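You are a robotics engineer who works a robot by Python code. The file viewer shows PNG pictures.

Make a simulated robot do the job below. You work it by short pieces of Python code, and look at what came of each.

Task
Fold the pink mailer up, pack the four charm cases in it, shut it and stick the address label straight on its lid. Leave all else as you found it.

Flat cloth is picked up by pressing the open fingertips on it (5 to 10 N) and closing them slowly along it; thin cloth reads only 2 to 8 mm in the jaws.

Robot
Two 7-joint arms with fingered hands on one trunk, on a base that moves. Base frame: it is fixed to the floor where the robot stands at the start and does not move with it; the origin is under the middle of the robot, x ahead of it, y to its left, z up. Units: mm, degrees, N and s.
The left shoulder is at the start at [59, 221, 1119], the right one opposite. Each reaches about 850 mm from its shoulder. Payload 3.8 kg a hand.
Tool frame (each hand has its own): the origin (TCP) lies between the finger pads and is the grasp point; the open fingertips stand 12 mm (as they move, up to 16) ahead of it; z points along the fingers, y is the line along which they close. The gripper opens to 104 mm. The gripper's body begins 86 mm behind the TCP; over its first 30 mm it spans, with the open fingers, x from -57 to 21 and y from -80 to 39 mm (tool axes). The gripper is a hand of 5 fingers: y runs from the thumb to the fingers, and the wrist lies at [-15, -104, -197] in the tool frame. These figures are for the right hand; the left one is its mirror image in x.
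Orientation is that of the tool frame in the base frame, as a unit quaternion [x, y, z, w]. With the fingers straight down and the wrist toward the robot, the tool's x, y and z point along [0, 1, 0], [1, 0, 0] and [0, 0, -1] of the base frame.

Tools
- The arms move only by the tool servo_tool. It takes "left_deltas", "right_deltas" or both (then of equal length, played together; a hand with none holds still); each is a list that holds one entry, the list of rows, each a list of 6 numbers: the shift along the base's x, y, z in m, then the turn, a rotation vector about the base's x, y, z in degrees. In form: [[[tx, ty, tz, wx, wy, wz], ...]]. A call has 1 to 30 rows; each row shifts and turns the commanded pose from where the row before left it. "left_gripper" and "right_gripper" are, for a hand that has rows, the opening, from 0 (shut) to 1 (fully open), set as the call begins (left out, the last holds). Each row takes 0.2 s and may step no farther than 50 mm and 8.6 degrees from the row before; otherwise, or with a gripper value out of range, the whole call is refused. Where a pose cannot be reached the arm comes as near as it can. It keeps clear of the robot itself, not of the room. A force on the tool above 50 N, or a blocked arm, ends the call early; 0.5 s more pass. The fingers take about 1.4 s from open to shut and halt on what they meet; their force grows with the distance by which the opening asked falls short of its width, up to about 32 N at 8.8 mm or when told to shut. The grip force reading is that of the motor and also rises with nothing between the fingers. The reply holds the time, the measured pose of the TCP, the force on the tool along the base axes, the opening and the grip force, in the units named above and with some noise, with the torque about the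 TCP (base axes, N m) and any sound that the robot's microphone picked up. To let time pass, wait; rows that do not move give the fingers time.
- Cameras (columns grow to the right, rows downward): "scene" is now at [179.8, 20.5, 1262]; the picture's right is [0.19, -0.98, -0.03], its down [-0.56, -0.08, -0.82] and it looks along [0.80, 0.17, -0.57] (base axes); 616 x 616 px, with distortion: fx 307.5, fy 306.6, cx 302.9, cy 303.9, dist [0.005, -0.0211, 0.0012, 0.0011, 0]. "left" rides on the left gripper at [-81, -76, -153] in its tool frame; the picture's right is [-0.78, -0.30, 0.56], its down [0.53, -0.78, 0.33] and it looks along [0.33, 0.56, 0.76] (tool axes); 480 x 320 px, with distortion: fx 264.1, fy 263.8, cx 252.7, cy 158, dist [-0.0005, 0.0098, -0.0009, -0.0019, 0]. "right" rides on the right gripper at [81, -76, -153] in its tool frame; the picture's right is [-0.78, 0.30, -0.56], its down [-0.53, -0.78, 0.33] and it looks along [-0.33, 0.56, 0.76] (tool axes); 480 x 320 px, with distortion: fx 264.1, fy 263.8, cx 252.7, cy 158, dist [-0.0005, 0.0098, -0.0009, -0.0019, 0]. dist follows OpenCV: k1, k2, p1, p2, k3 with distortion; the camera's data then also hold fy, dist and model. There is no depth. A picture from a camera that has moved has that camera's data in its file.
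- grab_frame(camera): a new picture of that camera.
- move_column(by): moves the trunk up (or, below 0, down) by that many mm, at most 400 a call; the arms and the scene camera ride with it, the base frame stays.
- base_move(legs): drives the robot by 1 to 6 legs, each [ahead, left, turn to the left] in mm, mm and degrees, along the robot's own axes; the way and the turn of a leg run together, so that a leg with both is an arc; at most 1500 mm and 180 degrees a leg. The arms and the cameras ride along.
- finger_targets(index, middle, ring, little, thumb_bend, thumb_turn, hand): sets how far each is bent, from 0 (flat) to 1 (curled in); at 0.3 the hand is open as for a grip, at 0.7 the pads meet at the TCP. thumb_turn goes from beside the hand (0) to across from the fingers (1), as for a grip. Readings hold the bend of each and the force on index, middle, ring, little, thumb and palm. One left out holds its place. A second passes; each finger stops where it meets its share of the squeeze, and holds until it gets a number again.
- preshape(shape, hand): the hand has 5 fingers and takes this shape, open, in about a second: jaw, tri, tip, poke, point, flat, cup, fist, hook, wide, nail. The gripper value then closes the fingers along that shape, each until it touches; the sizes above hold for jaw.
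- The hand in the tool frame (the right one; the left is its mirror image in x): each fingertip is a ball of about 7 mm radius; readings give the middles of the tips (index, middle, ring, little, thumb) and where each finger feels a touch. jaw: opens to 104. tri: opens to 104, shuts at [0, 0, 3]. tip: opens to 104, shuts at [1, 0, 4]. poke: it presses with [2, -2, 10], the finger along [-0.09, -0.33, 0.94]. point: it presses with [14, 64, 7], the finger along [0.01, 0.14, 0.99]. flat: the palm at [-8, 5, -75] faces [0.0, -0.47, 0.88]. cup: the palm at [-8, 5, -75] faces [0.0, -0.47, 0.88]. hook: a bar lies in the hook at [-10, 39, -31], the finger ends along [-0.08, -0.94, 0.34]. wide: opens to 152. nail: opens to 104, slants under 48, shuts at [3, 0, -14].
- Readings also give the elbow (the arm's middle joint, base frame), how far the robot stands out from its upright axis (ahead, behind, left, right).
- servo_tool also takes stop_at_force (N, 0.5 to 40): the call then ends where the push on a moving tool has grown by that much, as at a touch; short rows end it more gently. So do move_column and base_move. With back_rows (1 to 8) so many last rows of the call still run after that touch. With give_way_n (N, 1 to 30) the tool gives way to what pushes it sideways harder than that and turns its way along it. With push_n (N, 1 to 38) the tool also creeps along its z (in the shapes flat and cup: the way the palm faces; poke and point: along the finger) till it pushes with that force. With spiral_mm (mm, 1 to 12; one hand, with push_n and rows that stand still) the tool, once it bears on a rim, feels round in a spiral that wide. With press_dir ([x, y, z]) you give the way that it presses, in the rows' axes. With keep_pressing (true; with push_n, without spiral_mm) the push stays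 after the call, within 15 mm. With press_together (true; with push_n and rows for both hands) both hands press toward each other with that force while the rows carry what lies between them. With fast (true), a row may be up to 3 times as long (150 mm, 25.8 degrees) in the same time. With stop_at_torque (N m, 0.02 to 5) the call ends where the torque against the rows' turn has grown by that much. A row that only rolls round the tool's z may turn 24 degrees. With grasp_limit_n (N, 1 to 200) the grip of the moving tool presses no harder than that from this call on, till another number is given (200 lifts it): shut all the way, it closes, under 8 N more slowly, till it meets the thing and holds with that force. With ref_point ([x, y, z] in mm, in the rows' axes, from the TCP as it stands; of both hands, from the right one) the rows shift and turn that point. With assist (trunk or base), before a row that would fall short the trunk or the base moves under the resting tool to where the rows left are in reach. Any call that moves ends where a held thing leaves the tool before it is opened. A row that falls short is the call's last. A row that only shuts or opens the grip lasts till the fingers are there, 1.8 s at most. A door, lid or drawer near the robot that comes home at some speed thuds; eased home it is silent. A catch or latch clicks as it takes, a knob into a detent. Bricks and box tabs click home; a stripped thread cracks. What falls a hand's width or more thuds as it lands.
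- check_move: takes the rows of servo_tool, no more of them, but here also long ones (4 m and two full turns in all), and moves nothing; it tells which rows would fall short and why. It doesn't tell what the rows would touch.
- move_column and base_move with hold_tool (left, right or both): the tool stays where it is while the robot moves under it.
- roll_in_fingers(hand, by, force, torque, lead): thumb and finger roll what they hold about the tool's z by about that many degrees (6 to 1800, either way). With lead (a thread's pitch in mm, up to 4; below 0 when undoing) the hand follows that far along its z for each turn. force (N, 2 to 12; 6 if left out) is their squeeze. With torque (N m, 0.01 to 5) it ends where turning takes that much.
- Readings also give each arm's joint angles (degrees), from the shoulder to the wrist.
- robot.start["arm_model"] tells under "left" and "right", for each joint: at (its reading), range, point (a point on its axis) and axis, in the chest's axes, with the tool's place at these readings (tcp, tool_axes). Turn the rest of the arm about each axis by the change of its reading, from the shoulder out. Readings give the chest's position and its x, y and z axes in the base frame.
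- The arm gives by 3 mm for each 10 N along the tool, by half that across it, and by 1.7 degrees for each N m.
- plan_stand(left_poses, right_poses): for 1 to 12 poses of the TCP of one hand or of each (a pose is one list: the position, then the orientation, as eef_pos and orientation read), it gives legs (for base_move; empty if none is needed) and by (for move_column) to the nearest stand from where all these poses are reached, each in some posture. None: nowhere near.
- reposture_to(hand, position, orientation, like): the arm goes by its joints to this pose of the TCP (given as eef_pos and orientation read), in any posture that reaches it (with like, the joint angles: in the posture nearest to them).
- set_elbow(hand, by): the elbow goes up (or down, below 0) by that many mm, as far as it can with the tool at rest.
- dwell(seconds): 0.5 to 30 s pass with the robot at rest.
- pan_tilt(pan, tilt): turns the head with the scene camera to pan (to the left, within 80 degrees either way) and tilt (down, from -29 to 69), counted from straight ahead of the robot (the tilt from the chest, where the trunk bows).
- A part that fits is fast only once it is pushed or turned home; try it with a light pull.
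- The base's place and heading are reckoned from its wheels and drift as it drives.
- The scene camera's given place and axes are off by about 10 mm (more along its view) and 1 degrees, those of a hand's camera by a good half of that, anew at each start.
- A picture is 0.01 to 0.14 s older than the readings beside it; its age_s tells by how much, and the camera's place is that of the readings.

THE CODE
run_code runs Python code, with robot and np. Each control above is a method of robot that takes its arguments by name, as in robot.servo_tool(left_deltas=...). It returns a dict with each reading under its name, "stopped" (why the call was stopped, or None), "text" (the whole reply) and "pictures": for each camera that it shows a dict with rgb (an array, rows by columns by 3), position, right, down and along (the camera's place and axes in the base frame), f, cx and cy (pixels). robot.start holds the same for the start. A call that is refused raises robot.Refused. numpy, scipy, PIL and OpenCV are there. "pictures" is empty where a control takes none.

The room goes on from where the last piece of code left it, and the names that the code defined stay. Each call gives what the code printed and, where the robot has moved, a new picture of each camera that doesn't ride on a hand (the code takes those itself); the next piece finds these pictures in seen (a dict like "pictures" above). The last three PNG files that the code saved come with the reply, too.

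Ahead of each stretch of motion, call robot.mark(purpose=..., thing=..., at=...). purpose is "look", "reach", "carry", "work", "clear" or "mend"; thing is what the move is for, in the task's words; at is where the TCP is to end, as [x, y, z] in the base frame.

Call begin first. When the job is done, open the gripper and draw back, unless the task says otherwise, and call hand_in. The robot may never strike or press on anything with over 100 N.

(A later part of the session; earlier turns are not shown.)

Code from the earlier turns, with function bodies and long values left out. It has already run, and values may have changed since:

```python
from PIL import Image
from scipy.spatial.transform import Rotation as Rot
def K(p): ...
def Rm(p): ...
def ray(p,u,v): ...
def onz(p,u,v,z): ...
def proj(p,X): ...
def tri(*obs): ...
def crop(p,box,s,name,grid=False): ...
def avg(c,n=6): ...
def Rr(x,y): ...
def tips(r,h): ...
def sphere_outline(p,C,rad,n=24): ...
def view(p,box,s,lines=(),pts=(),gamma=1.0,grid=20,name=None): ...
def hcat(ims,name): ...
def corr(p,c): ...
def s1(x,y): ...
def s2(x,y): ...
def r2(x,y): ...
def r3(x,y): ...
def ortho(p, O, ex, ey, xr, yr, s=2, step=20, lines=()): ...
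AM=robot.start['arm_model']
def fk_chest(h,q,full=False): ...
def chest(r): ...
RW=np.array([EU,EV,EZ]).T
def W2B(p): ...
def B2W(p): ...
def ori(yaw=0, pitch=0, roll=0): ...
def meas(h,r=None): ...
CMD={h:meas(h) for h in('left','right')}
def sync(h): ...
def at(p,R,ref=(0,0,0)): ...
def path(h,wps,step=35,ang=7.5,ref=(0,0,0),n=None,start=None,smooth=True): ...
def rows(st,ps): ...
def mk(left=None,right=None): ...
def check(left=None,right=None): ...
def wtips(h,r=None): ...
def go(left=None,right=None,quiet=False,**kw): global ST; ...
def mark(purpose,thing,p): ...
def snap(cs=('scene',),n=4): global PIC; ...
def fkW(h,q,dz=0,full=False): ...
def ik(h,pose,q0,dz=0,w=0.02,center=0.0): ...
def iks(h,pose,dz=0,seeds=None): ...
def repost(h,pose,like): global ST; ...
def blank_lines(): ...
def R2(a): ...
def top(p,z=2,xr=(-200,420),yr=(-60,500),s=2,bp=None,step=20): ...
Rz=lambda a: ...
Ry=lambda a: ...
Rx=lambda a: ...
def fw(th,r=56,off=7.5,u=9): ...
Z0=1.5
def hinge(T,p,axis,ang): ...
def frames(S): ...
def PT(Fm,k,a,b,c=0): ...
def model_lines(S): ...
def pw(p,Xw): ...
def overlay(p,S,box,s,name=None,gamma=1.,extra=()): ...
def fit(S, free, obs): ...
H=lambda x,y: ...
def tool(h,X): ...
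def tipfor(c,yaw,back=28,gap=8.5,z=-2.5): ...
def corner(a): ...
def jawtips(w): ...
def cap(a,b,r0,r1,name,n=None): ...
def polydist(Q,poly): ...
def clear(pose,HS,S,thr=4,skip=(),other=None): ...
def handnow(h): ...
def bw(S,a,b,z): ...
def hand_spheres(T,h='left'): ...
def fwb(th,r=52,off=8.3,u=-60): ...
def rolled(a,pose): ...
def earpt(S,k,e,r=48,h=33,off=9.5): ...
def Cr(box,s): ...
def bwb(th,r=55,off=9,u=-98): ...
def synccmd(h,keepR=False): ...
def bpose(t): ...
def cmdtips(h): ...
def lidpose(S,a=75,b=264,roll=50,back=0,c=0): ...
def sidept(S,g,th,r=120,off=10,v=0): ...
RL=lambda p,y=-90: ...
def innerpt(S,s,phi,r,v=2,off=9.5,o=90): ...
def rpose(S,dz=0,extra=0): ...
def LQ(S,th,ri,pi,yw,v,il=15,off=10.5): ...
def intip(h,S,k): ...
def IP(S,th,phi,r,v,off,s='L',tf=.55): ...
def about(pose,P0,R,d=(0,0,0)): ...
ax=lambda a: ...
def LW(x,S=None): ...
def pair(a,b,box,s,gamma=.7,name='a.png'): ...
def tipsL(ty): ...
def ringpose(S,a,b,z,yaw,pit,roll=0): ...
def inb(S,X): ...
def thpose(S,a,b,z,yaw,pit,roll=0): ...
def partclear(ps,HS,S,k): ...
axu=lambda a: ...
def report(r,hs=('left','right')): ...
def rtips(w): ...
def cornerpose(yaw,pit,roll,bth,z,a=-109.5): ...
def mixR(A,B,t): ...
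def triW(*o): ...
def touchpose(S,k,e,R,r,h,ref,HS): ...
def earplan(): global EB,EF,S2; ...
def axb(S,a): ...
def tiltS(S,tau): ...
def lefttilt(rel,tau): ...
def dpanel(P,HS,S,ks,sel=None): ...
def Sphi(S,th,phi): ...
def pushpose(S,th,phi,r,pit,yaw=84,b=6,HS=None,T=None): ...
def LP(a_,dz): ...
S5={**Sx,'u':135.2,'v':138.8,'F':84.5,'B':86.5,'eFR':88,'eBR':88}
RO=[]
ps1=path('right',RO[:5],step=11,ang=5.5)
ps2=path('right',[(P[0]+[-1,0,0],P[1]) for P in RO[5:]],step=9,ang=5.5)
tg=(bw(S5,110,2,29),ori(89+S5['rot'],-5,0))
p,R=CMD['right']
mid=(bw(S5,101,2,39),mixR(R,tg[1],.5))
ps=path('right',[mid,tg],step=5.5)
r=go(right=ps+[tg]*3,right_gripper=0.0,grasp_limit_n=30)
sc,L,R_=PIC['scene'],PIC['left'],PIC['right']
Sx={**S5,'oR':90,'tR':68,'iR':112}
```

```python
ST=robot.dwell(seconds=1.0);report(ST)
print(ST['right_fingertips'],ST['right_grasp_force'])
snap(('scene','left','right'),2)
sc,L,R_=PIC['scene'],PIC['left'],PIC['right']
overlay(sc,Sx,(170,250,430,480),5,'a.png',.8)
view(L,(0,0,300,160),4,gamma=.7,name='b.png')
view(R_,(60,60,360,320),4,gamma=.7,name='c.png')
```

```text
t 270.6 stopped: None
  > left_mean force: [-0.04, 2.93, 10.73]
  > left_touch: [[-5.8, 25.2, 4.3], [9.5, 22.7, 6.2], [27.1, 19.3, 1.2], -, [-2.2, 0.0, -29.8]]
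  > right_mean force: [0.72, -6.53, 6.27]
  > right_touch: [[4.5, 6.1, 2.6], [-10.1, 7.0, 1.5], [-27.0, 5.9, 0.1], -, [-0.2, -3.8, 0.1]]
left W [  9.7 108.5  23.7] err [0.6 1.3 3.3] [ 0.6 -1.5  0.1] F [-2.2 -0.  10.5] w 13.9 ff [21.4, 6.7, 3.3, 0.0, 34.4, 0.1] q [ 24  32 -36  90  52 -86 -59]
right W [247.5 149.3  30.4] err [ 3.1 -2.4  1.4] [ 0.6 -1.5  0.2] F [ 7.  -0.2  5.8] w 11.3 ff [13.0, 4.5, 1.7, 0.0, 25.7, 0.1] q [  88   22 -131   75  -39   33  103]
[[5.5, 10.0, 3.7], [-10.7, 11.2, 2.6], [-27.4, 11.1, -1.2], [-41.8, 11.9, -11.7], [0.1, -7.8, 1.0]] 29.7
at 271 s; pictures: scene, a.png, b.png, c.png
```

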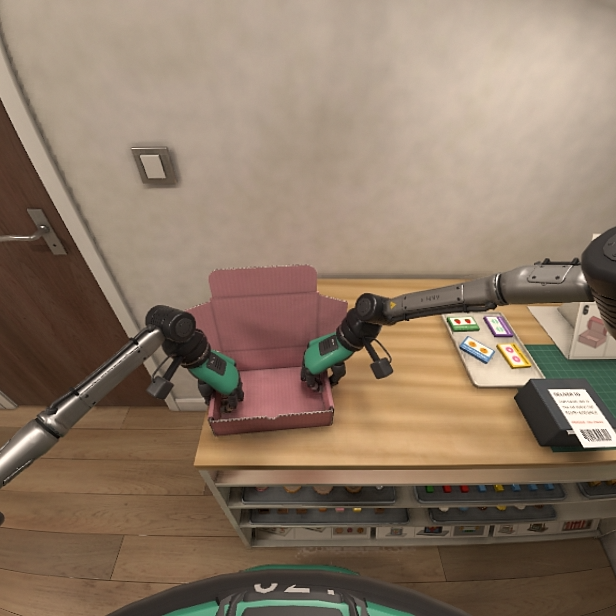

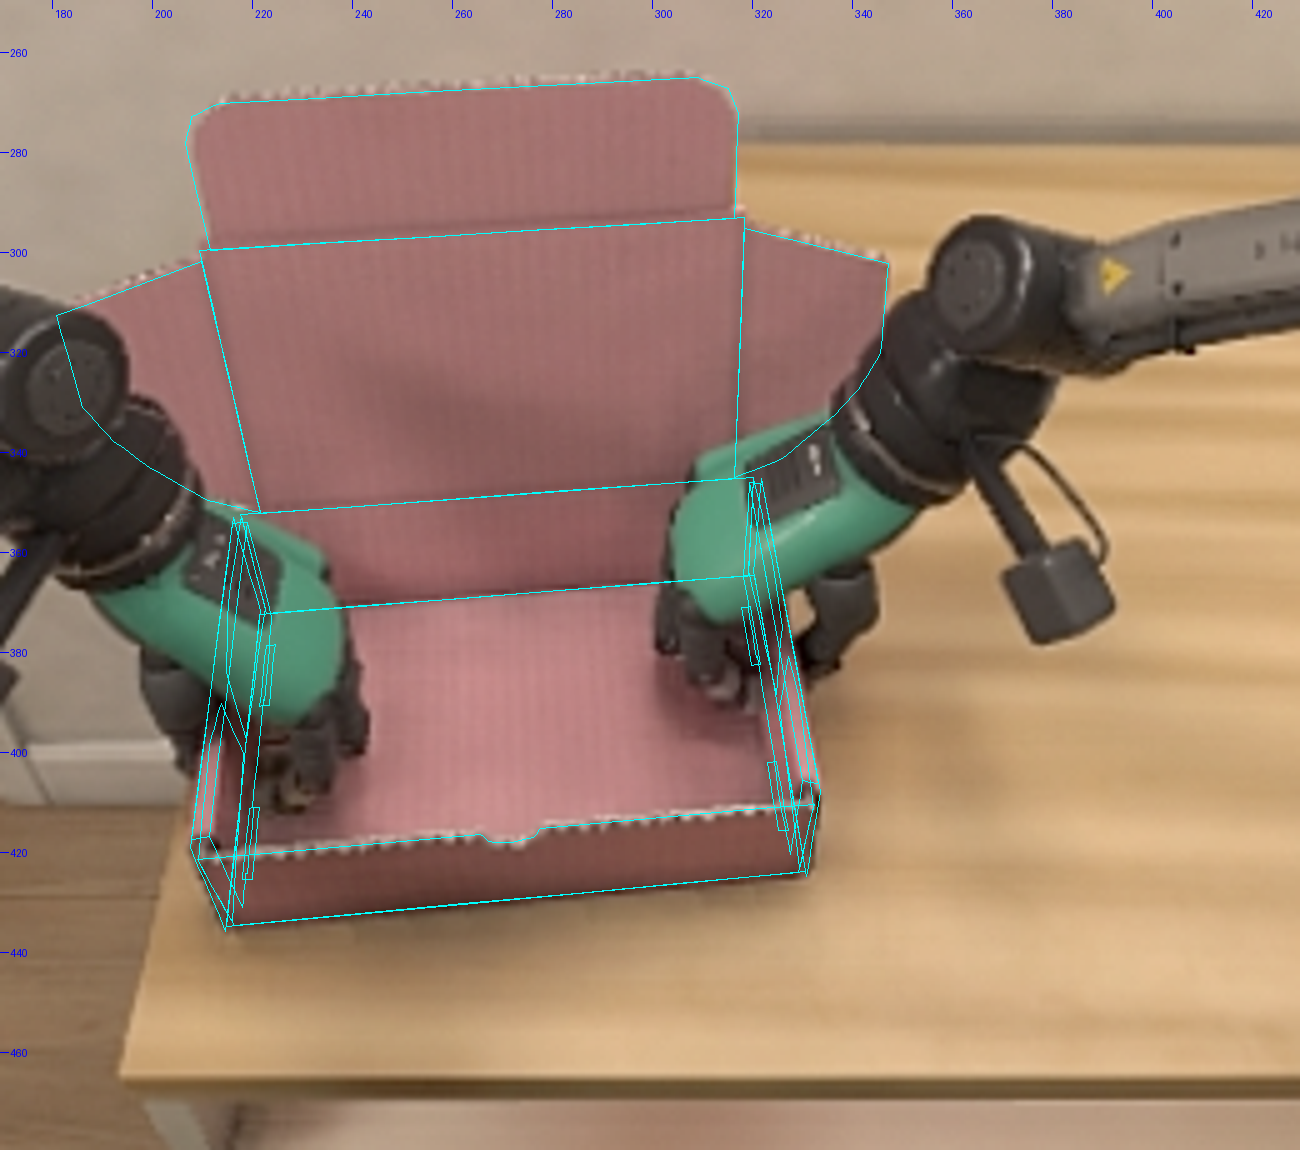

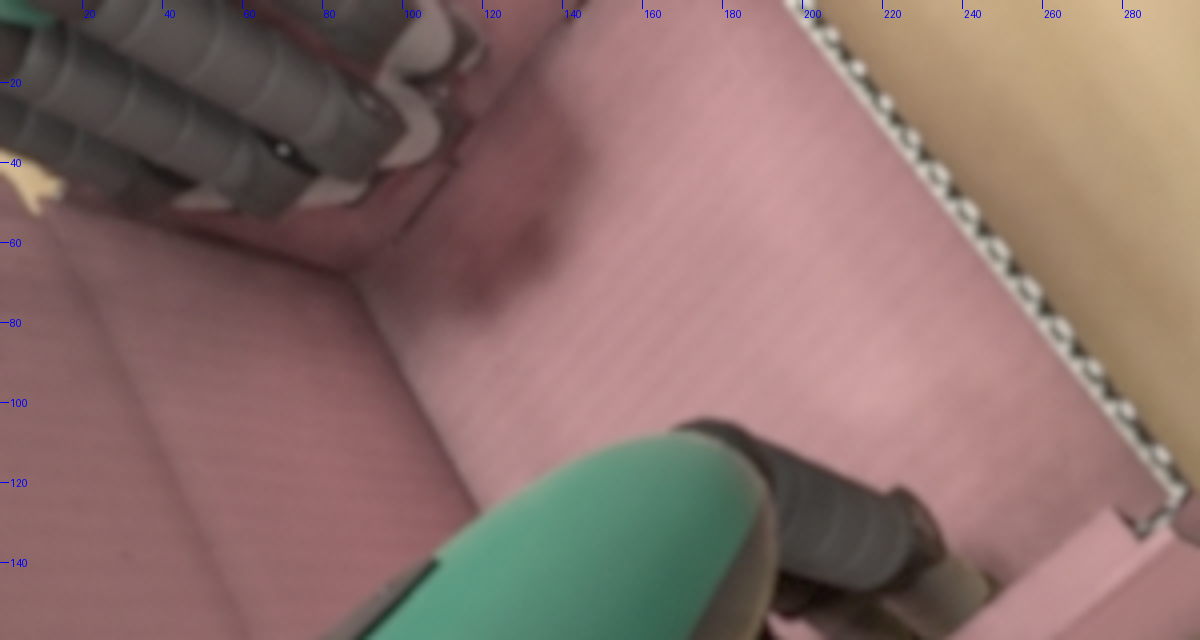

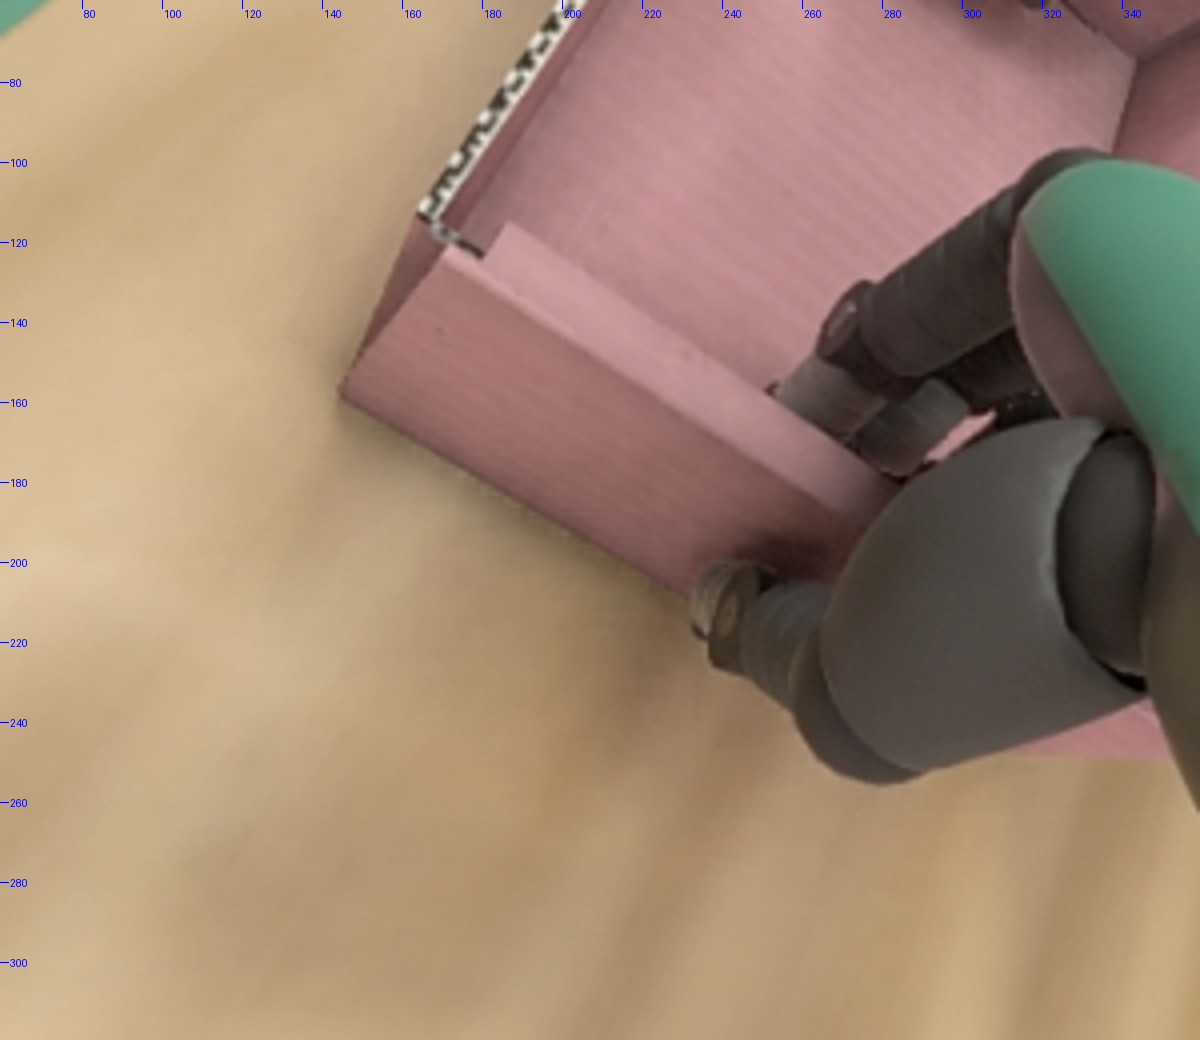

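```python
S6={**S5,'u':134.5,'oR':90,'tR':68,'iR':112}
HRn=handnow('right');pR=meas('right')
HS17=hand_spheres(jawtips(17),'left');T17=jawtips(17);HS50=hand_spheres(jawtips(50),'left')
def cornerL(S,yaw,pit,roll,bth,z,a=109.5):
    R=ori(yaw+S['rot'],pit,roll);d=inb(S,bw(S,0,0,Z0)+R@(T17[4]-T17[0]))[0]
    return at(bw(S,a,bth-d[1],z+Z0),R,T17[0])
for yaw,pit,roll in[(-10,47,-10),(-20,42,-10),(-30,40,-10),(-35,35,-10),(-25,35,-10)]:
    P=cornerL(S6,yaw,pit,roll,-81,78);q,e=ik('left',P,[5,10,20,100,60,-60,-90])
    print(yaw,pit,roll,inb(S6,P[0]+T17@P[1].T).round()[[0,4]].tolist(),q.round(),round(e,1),clear(P,HS17,S6,thr=3,other=(pR,HRn),skip=('tR','iR','oR')))
print(AM['left']['range'])
```

```text
-10 47 -10 [[110.0, -59.0, 78.0], [104.0, -81.0, 55.0]] [-29. -12. -30.  98.  52.  23. -62.] 0.0 {'F': ('thumbtip', -5.7), 'eFR': ('thumbtip', 0.9)}
-20 42 -10 [[110.0, -59.0, 78.0], [99.0, -81.0, 57.0]] [-32. -15. -22. 105.  67.   1. -82.] 0.0 {'F': ('thumbtip', -5.9), 'eFR': ('indextip', 2.7)}
-30 40 -10 [[110.0, -60.0, 78.0], [95.0, -81.0, 57.0]] [-33. -23. -13. 108.  58. -22. -79.] 0.0 {'F': ('thumbtip', -5.9), 'eFR': ('indextip', 2.8), 'other': ('ring', 'palm', 11.3)}
-35 35 -10 [[109.0, -61.0, 78.0], [92.0, -81.0, 60.0]] [-30. -23. -11. 111.  42. -32. -64.] 0.0 {'F': ('thumbtip', -6.2), 'eFR': ('indextip', 2.8), 'other': ('ring', 'palm', 6.1)}
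-25 35 -10 [[109.0, -58.0, 78.0], [96.0, -81.0, 60.0]] [-33. -23. -17. 110.  30. -18. -51.] 0.2 {'F': ('thumbtip', -6.2), 'eFR': ('indextip', 2.7), 'other': ('ring', 'palm', 9.5)}
[[-66.0, 170.0], [-23.0, 147.0], [-147.0, 147.0], [2.0, 144.0], [-164.0, 164.0], [-115.0, 115.0], [-172.0, 172.0]]
at 271 s; pictures: none, as the robot has not moved
```

```python
synccmd('left')
p,R=CMD['left'];Pc=cornerL(S6,-14,44,-8,-102,88)
wps=[(p+[3,0,4],R),(p+[14,-4,48],R),(np.array([48,80,112.]),mixR(R,Pc[1],.2)),(np.array([140,40,128.]),mixR(R,Pc[1],.62)),(Pc[0]+[-20,-14,18],Pc[1]),Pc]
psL=path('left',wps,step=[4,26,36,42,42,18],ang=8.2)
q=np.array(ST['left_joint angles'])
for x in psL:
    q,er=ik('left',x,q);print(x[0].round(),q.round(),round(er,1),clear(x,HS50,S6,thr=5,other=(pR,HRn)))
print(len(psL));check(left=psL)
```

```text
left cmd-meas [-1.  -1.1 -4.5] resid 0.9
[ 11. 107.  22.] [ 24.  31. -36.  90.  52. -85. -59.] 0.0 {'floor': ('indextip', -3.1), 'iL': ('indextip', 2.4), 'table': ('indextip', -1.2)}
[ 15. 107.  36.] [ 24.  32. -36.  93.  52. -87. -57.] 0.0 {}
[ 22. 104.  65.] [ 25.  32. -35.  97.  53. -91. -54.] 0.0 {}
[30. 97. 86.] [ 21.  34. -31. 104.  54. -89. -49.] 0.0 {}
[ 40.  87. 105.] [ 16.  36. -27. 112.  54. -85. -42.] 0.0 {}
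[ 51.  78. 113.] [ 10.  36. -23. 118.  52. -80. -37.] 0.0 {}
[ 66.  68. 118.] [  3.  35. -20. 123.  48. -75. -32.] 0.0 {}
[ 82.  59. 122.] [ -4.  34. -18. 128.  42. -69. -27.] 0.0 {}
[100.  50. 125.] [-11.  30. -18. 132.  34. -63. -22.] 0.0 {}
[118.  43. 127.] [-17.  26. -18. 135.  25. -57. -18.] 0.0 {}
[136.  40. 128.] [-23.  20. -20. 136.  16. -50. -15.] 0.0 {}
[153.  40. 127.] [-28.  13. -21. 135.   8. -42. -14.] 0.0 {}
[171.  40. 123.] [-33.   5. -23. 132.  -0. -32. -12.] 0.0 {}
[189.  41. 117.] [-38.  -4. -24. 127.  -6. -21. -12.] 0.0 {}
[206.  42. 109.] [-42. -12. -24. 122.  -9.  -9. -13.] 0.0 {}
[221.  43. 101.] [-45. -20. -24. 115.  -9.   4. -14.] 0.0 {}
[234.  47.  92.] [-44. -23. -23. 110. -10.   8. -15.] 0.0 {}
[245.  57.  81.] [-40. -23. -23. 106.   2.   9. -26.] 0.0 {}
18
CHECK every row is in reach
left fingertips at the last pose, as now bent (base frame): [[530.0, 347.0, 949.0], [531.0, 364.0, 946.0], [526.0, 381.0, 945.0], [531.0, 398.0, 962.0], [514.0, 351.0, 936.0]]
at 271 s; pictures: scene
```

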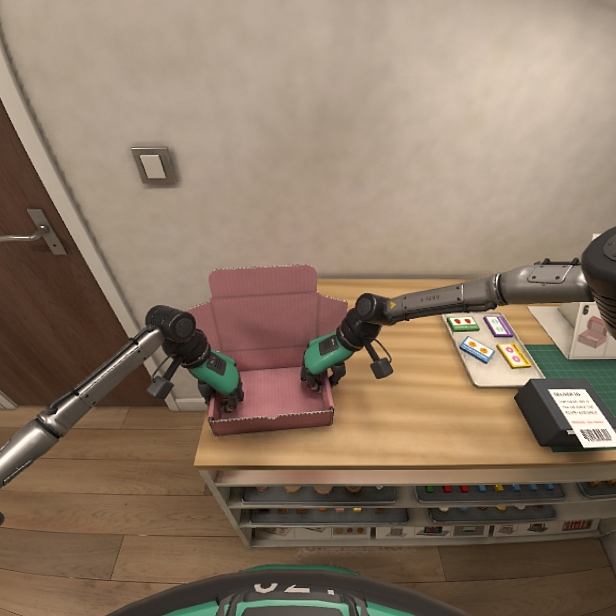

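```python
wps[0]=(p+[3,0,8],R)
psL=path('left',wps,step=[8,22,36,42,42,18],ang=8.2)
pr,Rr=CMD['right']
psR=[(pr+np.array([3.5,0,0])*min(1,(i+1)/2),Rr) for i in range(len(psL))]
mark('reach','pink mailer: front-right corner',Pc[0])
r=go(left=psL,right=psR,left_gripper=50/104,grasp_limit_n=11)
print(r['right_fingertips'],r['left_fingertips'])
snap(('scene','left','right'),4)
sc,L,R_=PIC['scene'],PIC['left'],PIC['right']
overlay(sc,S6,(170,250,430,510),4,'a.png',.8)
overlay(L,S6,(120,100,330,320),5,'b.png',.7)
overlay(R_,S6,(60,20,300,240),5,'c.png',.7)
```

```text
t 275.4 stopped: None
  > right_touch: [[6.0, 4.8, 3.9], [-10.9, 4.5, 3.1], [-27.1, 5.7, 0.0], -, [0.1, -3.9, 1.3]]
  > left joints allow a turn about the tool's z of: [150.0, 0.0]
  > right joints allow a turn about the tool's z of: [20.0, -70.0]
left W [246.5  58.3  80. ] err [ 1.9  1.  -0.9] [-1.9 -0.3 -1. ] F [0.7 0.1 0.4] w 50.2 ff [0.0, 0.0, 0.0, 0.1, 0.1, 0.0] q [-14  12 -50 107 -80 -42  90]
right W [248.4 151.2  30.3] err [ 0.4 -0.5  1.3] [ 0.5 -1.3  0.3] F [-1.  -0.2  3.9] w 10.9 ff [4.7, 2.2, 1.1, 0.2, 7.5, 0.0] q [  88   22 -131   75  -39   33  103]
[[6.2, 10.5, 3.5], [-10.7, 11.2, 2.6], [-27.4, 11.1, -1.2], [-41.6, 10.1, -12.0], [-0.1, -9.3, 1.2]] [[-5.5, 33.0, 4.3], [10.3, 32.2, 3.7], [27.0, 32.6, -0.1], [42.2, 33.9, -11.6], [0.4, -32.4, 2.8]]
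at 275 s; pictures: scene, a.png, b.png, c.png
```

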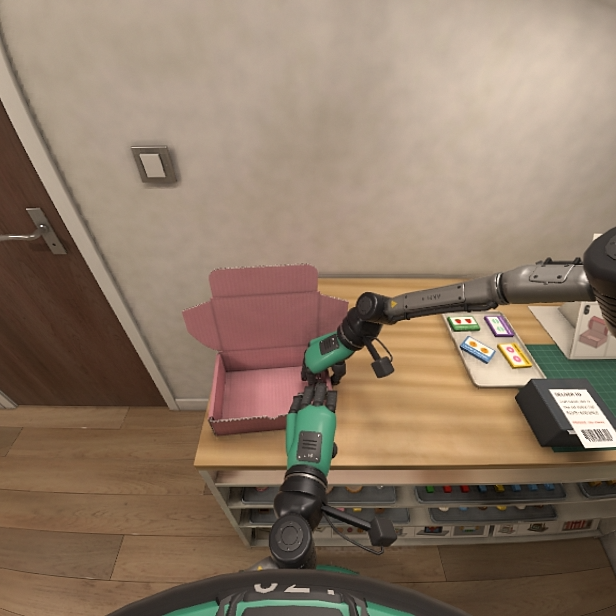

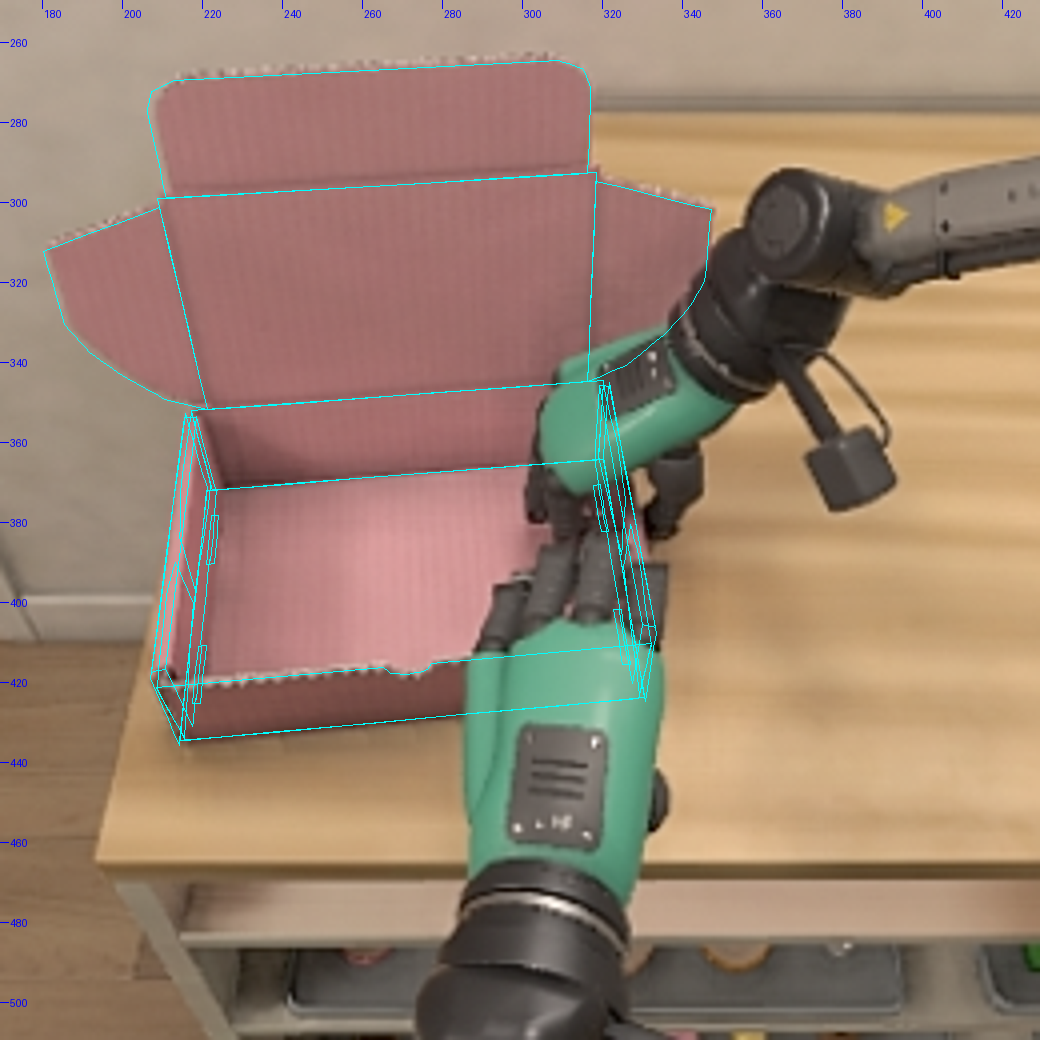

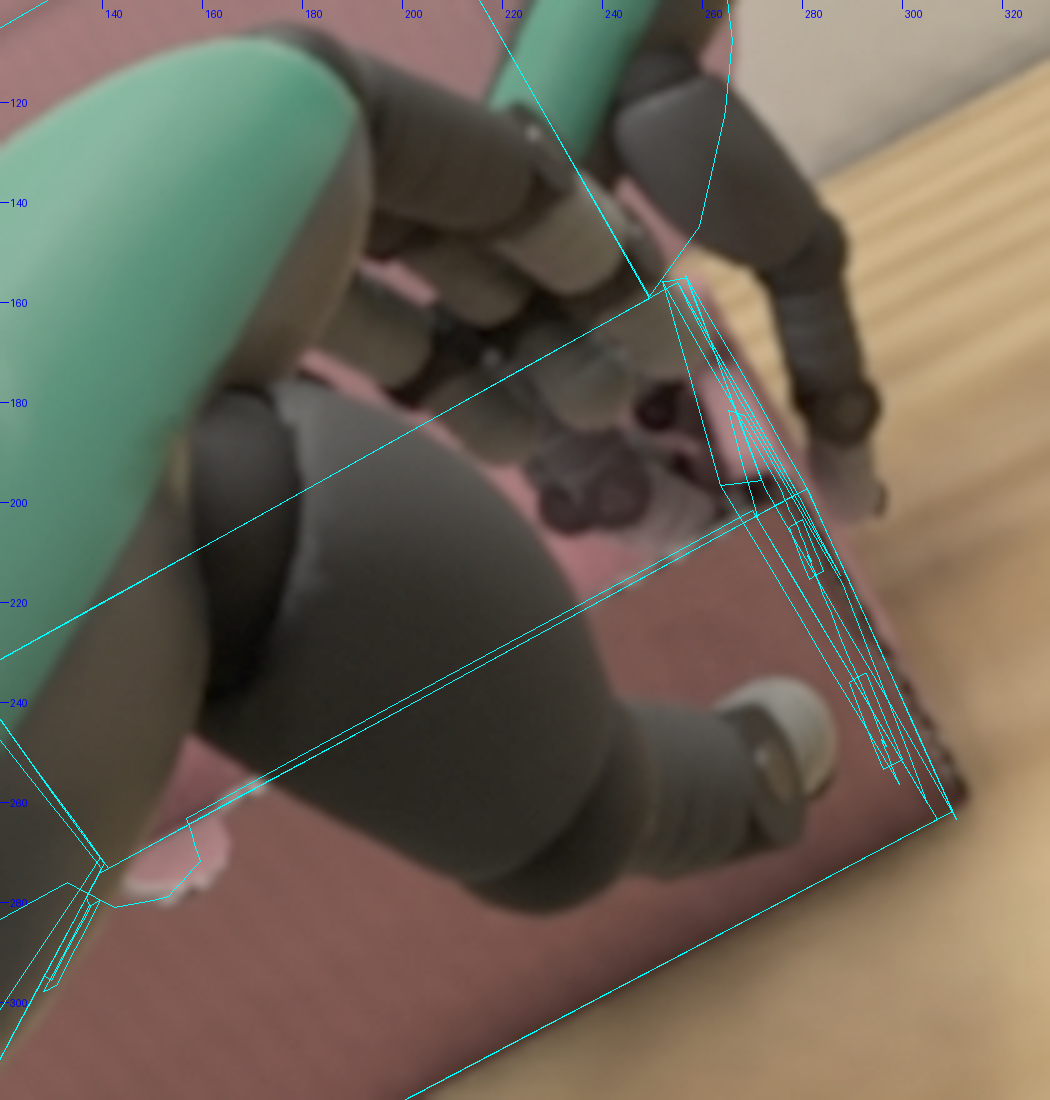

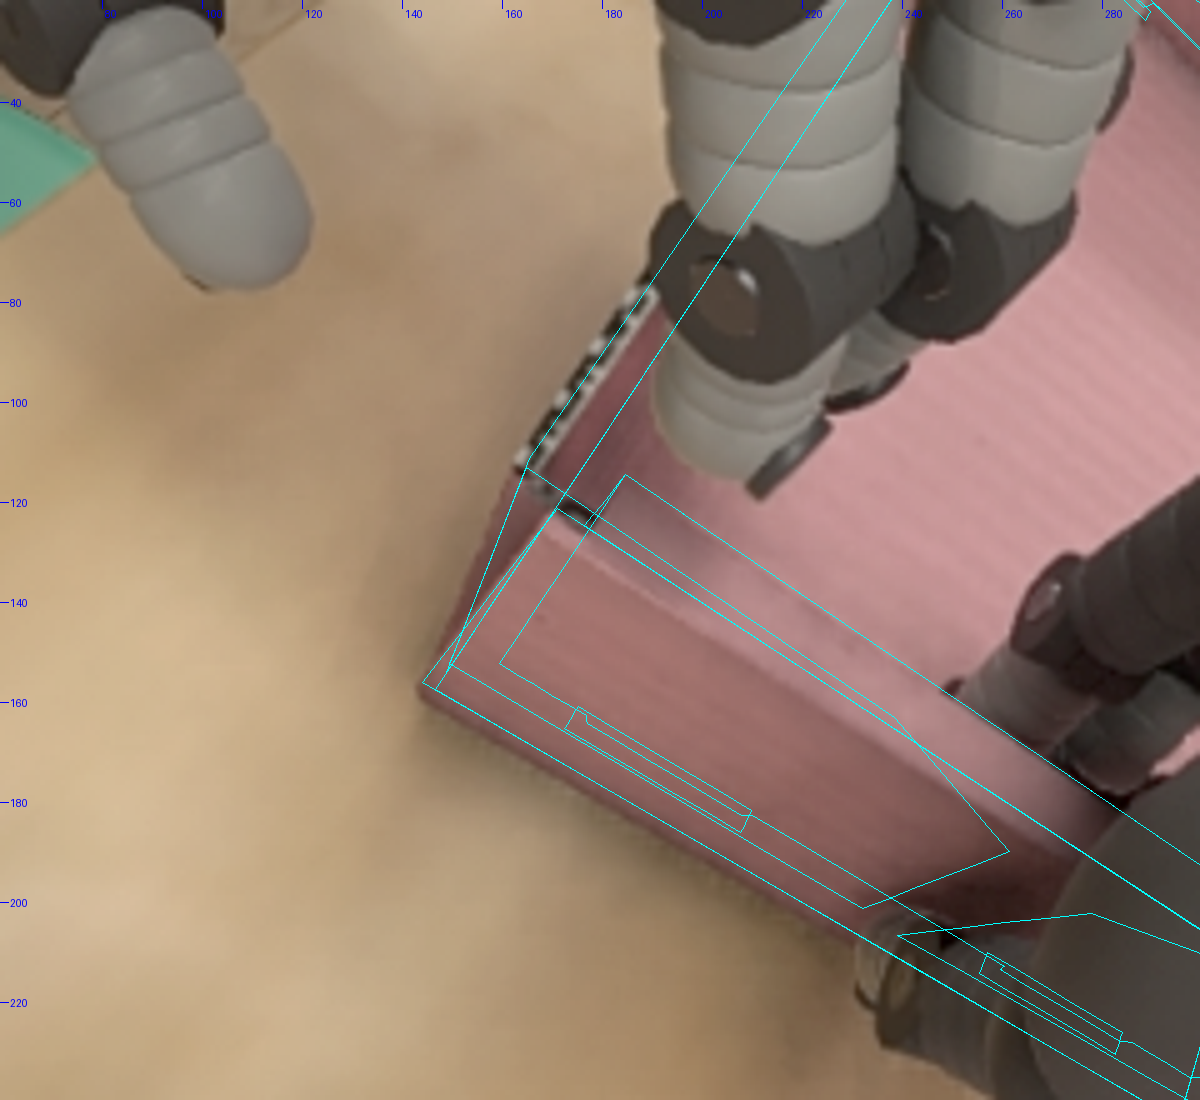

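```python
T32=jawtips(32);R=CMD['left'][1];err=np.array([1.5,1.,0])
P1=at(bw(S6,110.6,-56,86)-err,R,T32[0]);P2=(P1[0]+Rz(S6['rot'])@[-1.5,-3,-34],R)
print(inb(S6,P1[0]+T32@R.T).round(),clear(P1,hand_spheres(jawtips(32),'left'),S6,thr=5,other=(meas('right'),handnow('right'))))
ps=path('left',[P1],step=5)+path('left',[P2],step=3.1,start=P1)
mark('work','pink mailer: right tabs into their slots',P1[0]+[0,0,-8])
r=go(left=ps,left_gripper=32/104,grasp_limit_n=200,stop_at_force=32)
print(r['left_fingertips'],inb(S6,wtips('left')).round(1));report(ST,['right'])
snap(('scene','left','right'),2)
sc,L,R_=PIC['scene'],PIC['left'],PIC['right']
view(L,(160,100,330,300),5,gamma=.7,name='b.png')
view(R_,(100,40,300,240),5,gamma=.7,name='c.png')
```

```text
[[109. -57.  84.]
 [ 93. -53.  82.]
 [ 76. -51.  83.]
 [ 58. -56.  89.]
 [ 99. -90.  52.]] {'F': ('thumbtip', 3.5), 'tR': ('indextip', 4.7), 'iR': ('indextip', 4.7)}
  NEW {'heard': 'click, click'}
t 279.1 stopped: None
  > left_touch: [[-8.0, 32.8, 11.7], -, -, -, -]
  > right_touch: [[5.3, 5.0, 4.0], [-11.6, 5.1, 2.8], [-26.7, 4.5, 0.3], [-42.0, 3.5, -11.1], [0.0, -5.4, 2.5]]
  > left joints allow a turn about the tool's z of: [140.0, -10.0]
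  > heard: click, click
left W [242.9  68.7  54.9] err [ 2.4 -2.7 16.7] [ 0.6 -1.4 -1.3] F [-2.6 -5.5 28.2] w 35.3 ff [28.7, 0.0, 0.1, 0.0, 0.0, 0.1] q [-12  13 -51 100 -88 -41 102]
[[-5.9, 32.4, 4.2], [10.7, 23.1, 3.9], [26.9, 23.1, 0.2], [43.0, 26.1, -11.7], [0.3, -24.6, 3.6]] [[110.3 -56.2  73.9]
 [ 93.7 -58.7  65. ]
 [ 77.2 -56.8  65. ]
 [ 58.5 -58.2  72.8]
 [ 99.8 -95.7  33.7]]
  NEW {'heard': 'click, click'}
t 279.1 stopped: None
  > left_touch: [[-8.0, 32.8, 11.7], -, -, -, -]
  > right_touch: [[5.3, 5.0, 4.0], [-11.6, 5.1, 2.8], [-26.7, 4.5, 0.3], [-42.0, 3.5, -11.1], [0.0, -5.4, 2.5]]
  > left joints allow a turn about the tool's z of: [140.0, -10.0]
  > heard: click, click
right W [248.6 150.5  29.8] err [ 0.6 -1.2  0.8] [ 0.8 -1.5  0.4] F [1.4 2.8 2.1] w 9.7 ff [3.4, 2.2, 0.9, 0.3, 8.6, 0.0] q [  88   22 -131   74  -39   33  103]
at 280 s; pictures: scene, b.png, c.png
```

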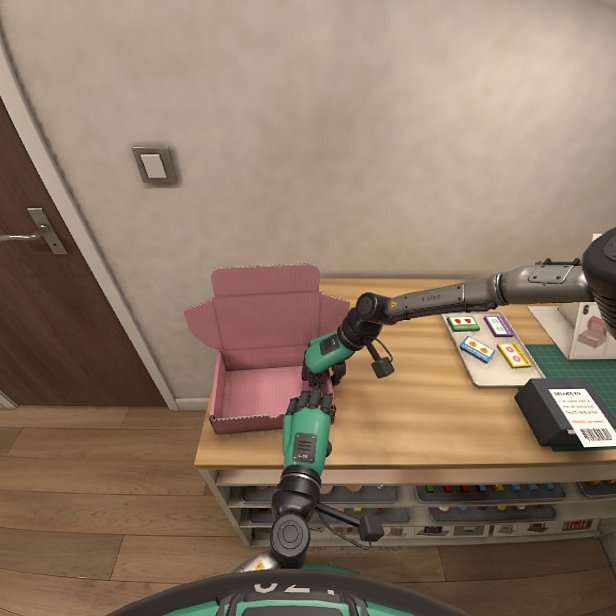

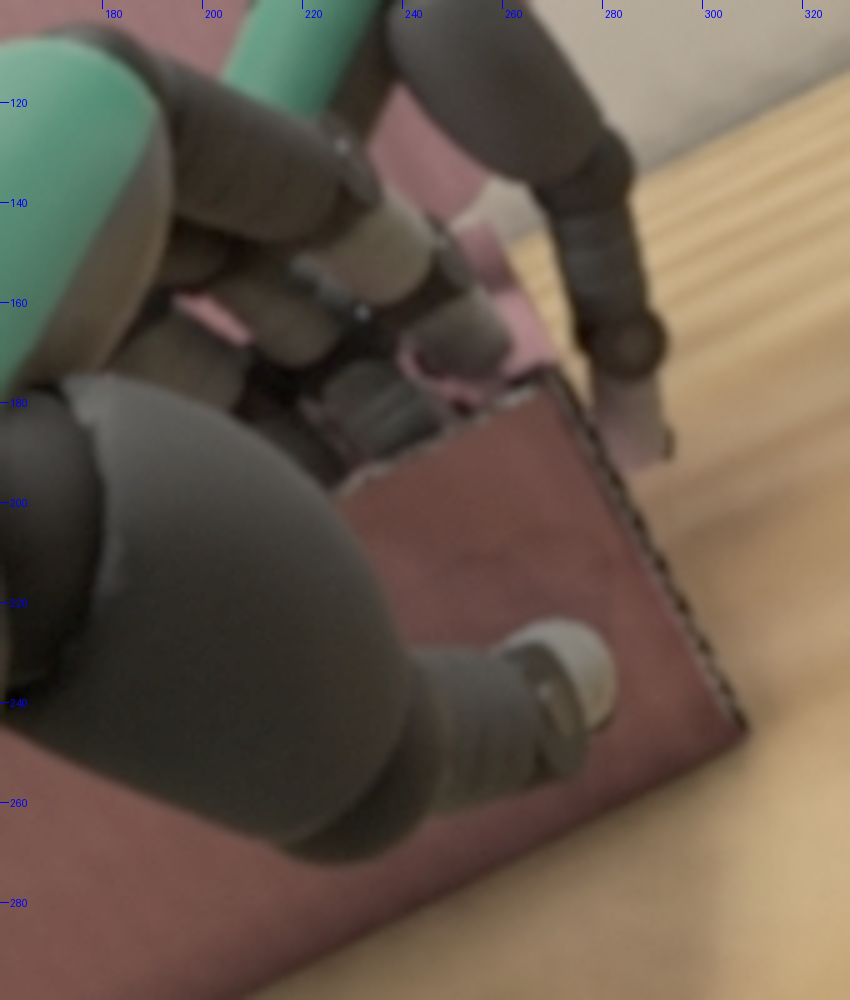

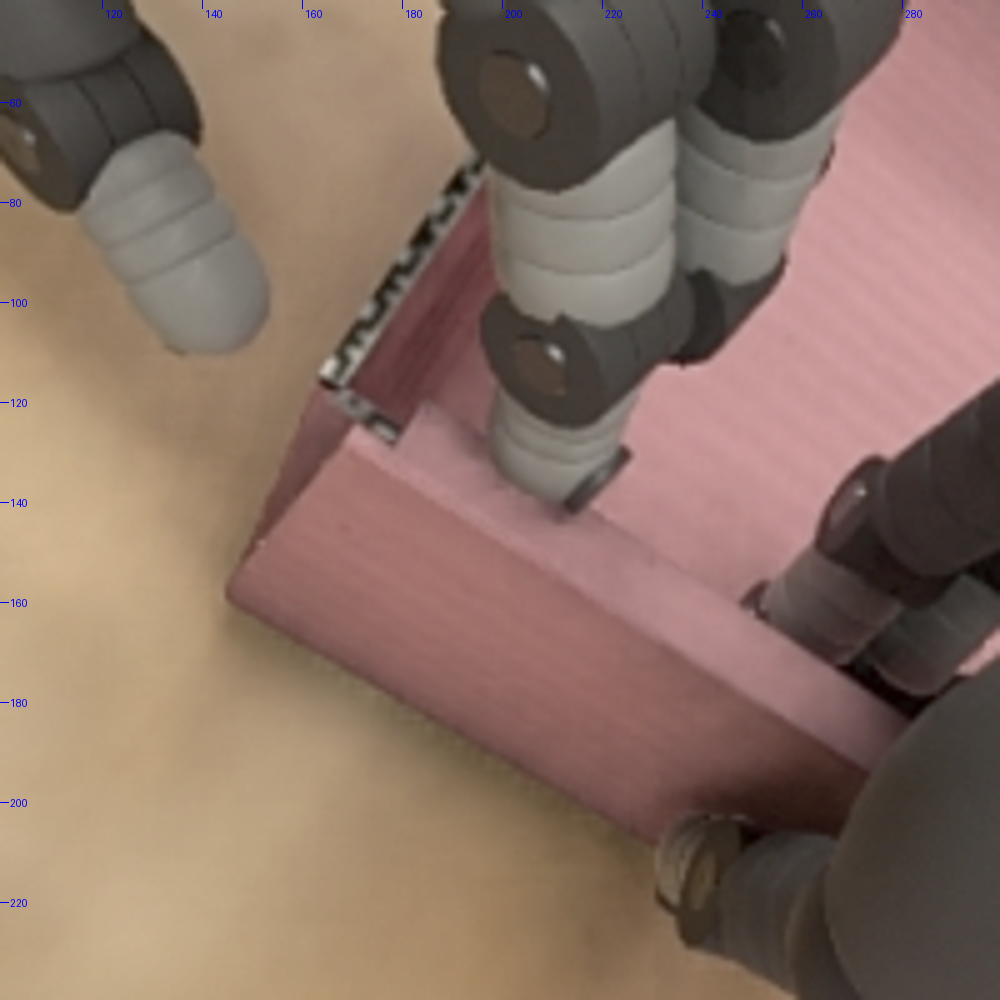

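```python
snap(('scene',),8);sc=PIC['scene']
view(sc,(430,295,560,400),9,gamma=.9,name='a.png')
im=top(sc,z=12.6,xr=(520,780),yr=(170,430),s=4)
print(type(im));
im.save('b.png') if hasattr(im,'save') else Image.fromarray(im).save('b.png')
for n_,a,b in[('green',(855.7,26.6),(860.9,-1.2)),('blue',(779.9,8.5),(762.6,-13.6)),('yellow',(773.7,-77.4),(746.9,-83.9)),('purple',(870.4,-72.6),(842.3,-76.8))]:
    A,B=B2W([*a,862.6]),B2W([*b,862.6]);print(n_,((A+B)/2).round(1),np.degrees(np.arctan2(*(B-A)[1::-1])).round(1))
print([B2W([*x,923.8]).round(1) for x in[(623.9,-73.5),(633.9,-148.7),(510.5,-87.6),(520.1,-164.1)]])
```

```text
<class 'PIL.Image.Image'>
green [626.3 361.   12.6] 3.2
blue [630.3 272.7  12.6] -45.5
yellow [706.3 251.8  12.6] -83.8
purple [712.8 347.8  12.6] -88.9
[array([681.6, 117.4,  73.8]), array([757.5, 117.7,  73.8]), array([681. ,   3.2,  73.8]), array([758.1,   2.8,  73.8])]
at 280 s; pictures: a.png, b.png
```

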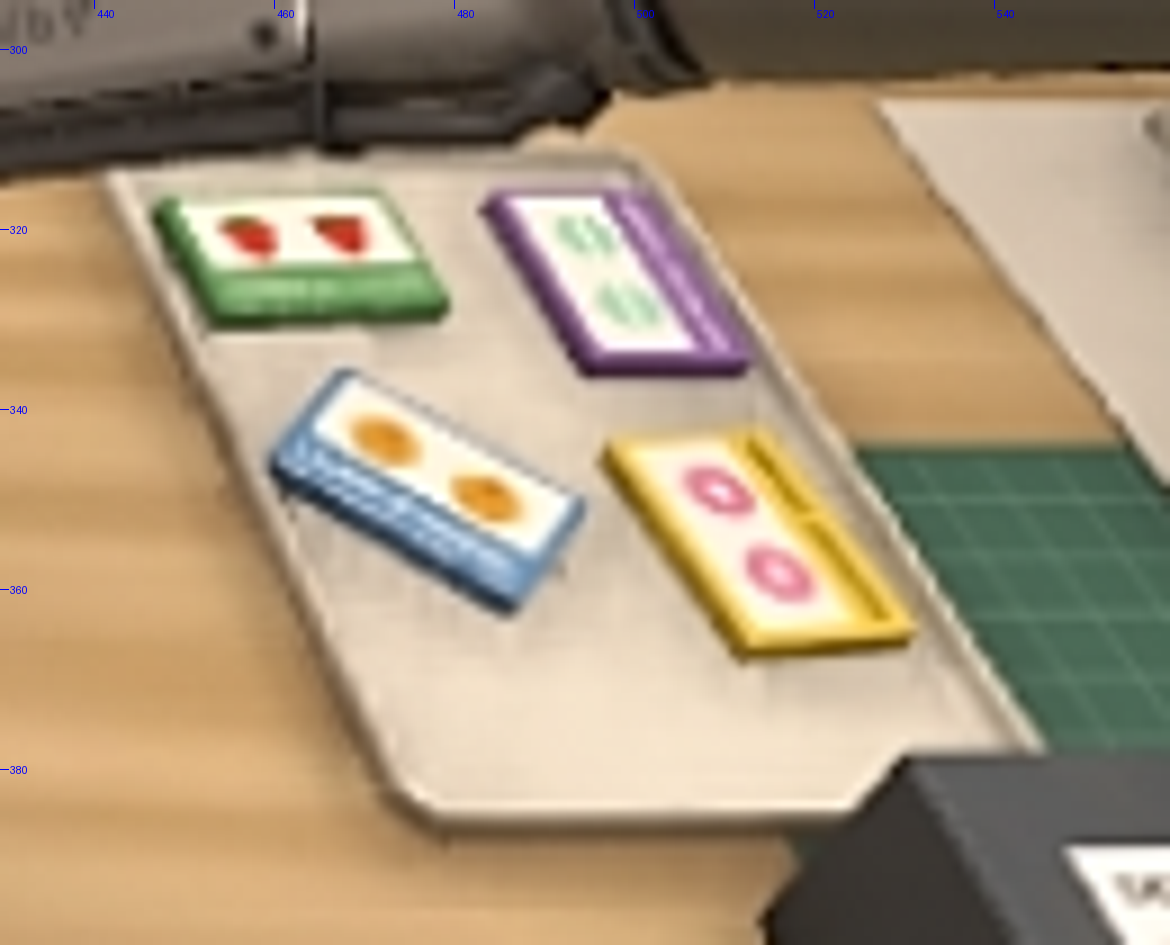

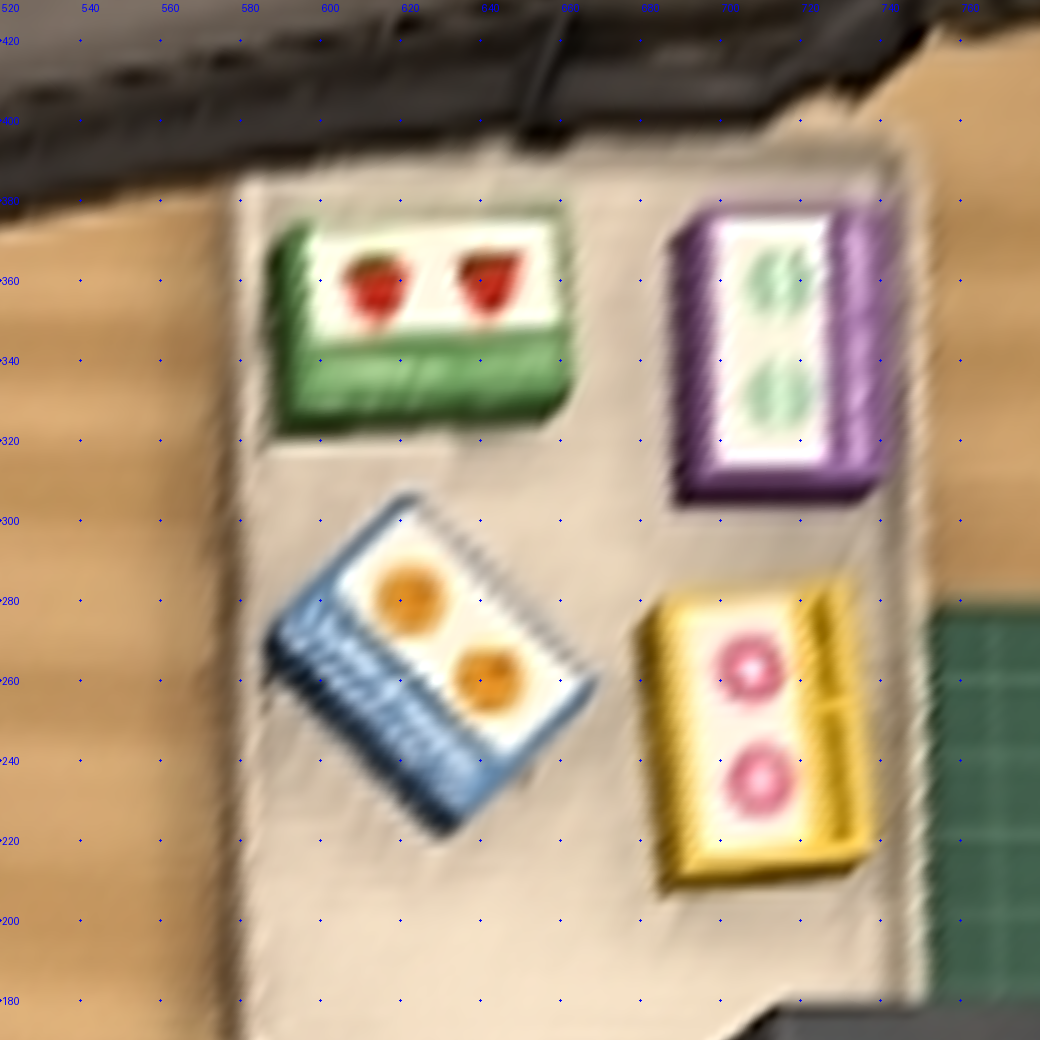

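```python
def PB(P): return [float(v) for v in W2B(P[0])]+[float(v) for v in Rot.from_matrix(RW@P[1]).as_quat()]
G={'blue':(np.array([627,266,12.]),ori(-46,0,0)),'yellow':(np.array([707,248,12.]),ori(5,0,0)),'green':(np.array([628,351,12.]),ori(3,0,0)),'purple':(np.array([713,344,12.]),ori(0,0,0))}
rp=[PB(P) for P in G.values()]+[PB((np.array([230,125,14.]),ori(0,0,0))),PB((np.array([330,125,14.]),ori(0,0,0)))]
r=robot.plan_stand(right_poses=rp);print({k:v for k,v in r.items() if k!='pictures'})
for dz in(0,-100,-150,-200,-250):
    print(dz,[(k,ik('right',P,[40,30,-40,50,0,-30,30],dz=dz,center=.5)[0].round()[3],round(ik('right',P,[40,30,-40,50,0,-30,30],dz=dz,center=.5)[1],1)) for k,P in G.items()])
print(robot.start['chest position'],robot.start['chest axes'],robot.start['trunk travel left (down, up)'])
```

```text
{'stopped': None, 'text': 'legs: [[0.0, -75.0, 0.0]]\nby: -300.0', 'legs': [[0.0, -75.0, 0.0]], 'by': -300.0}
0 [('blue', np.float64(60.0), 0.0), ('yellow', np.float64(38.0), 0.0), ('green', np.float64(11.0), 19.8), ('purple', np.float64(11.0), 40.2)]
-100 [('blue', np.float64(75.0), 0.0), ('yellow', np.float64(59.0), 0.0), ('green', np.float64(30.0), 0.0), ('purple', np.float64(11.0), 13.4)]
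-150 [('blue', np.float64(80.0), 0.0), ('yellow', np.float64(65.0), 0.0), ('green', np.float64(41.0), 0.0), ('purple', np.float64(11.0), 5.2)]
-200 [('blue', np.float64(83.0), 0.0), ('yellow', np.float64(69.0), 0.0), ('green', np.float64(46.0), 0.0), ('purple', np.float64(15.0), 0.2)]
-250 [('blue', np.float64(85.0), 0.0), ('yellow', np.float64(70.0), 0.0), ('green', np.float64(48.0), 0.0), ('purple', np.float64(24.0), 0.1)]
[19.3, -0.6, 1125.3] [[0.9851, 0.0, -0.1722], [0.0, 1.0, -0.0001], [0.1722, 0.0001, 0.9851]] [-200.0, 256.0]
at 280 s; pictures: scene
```

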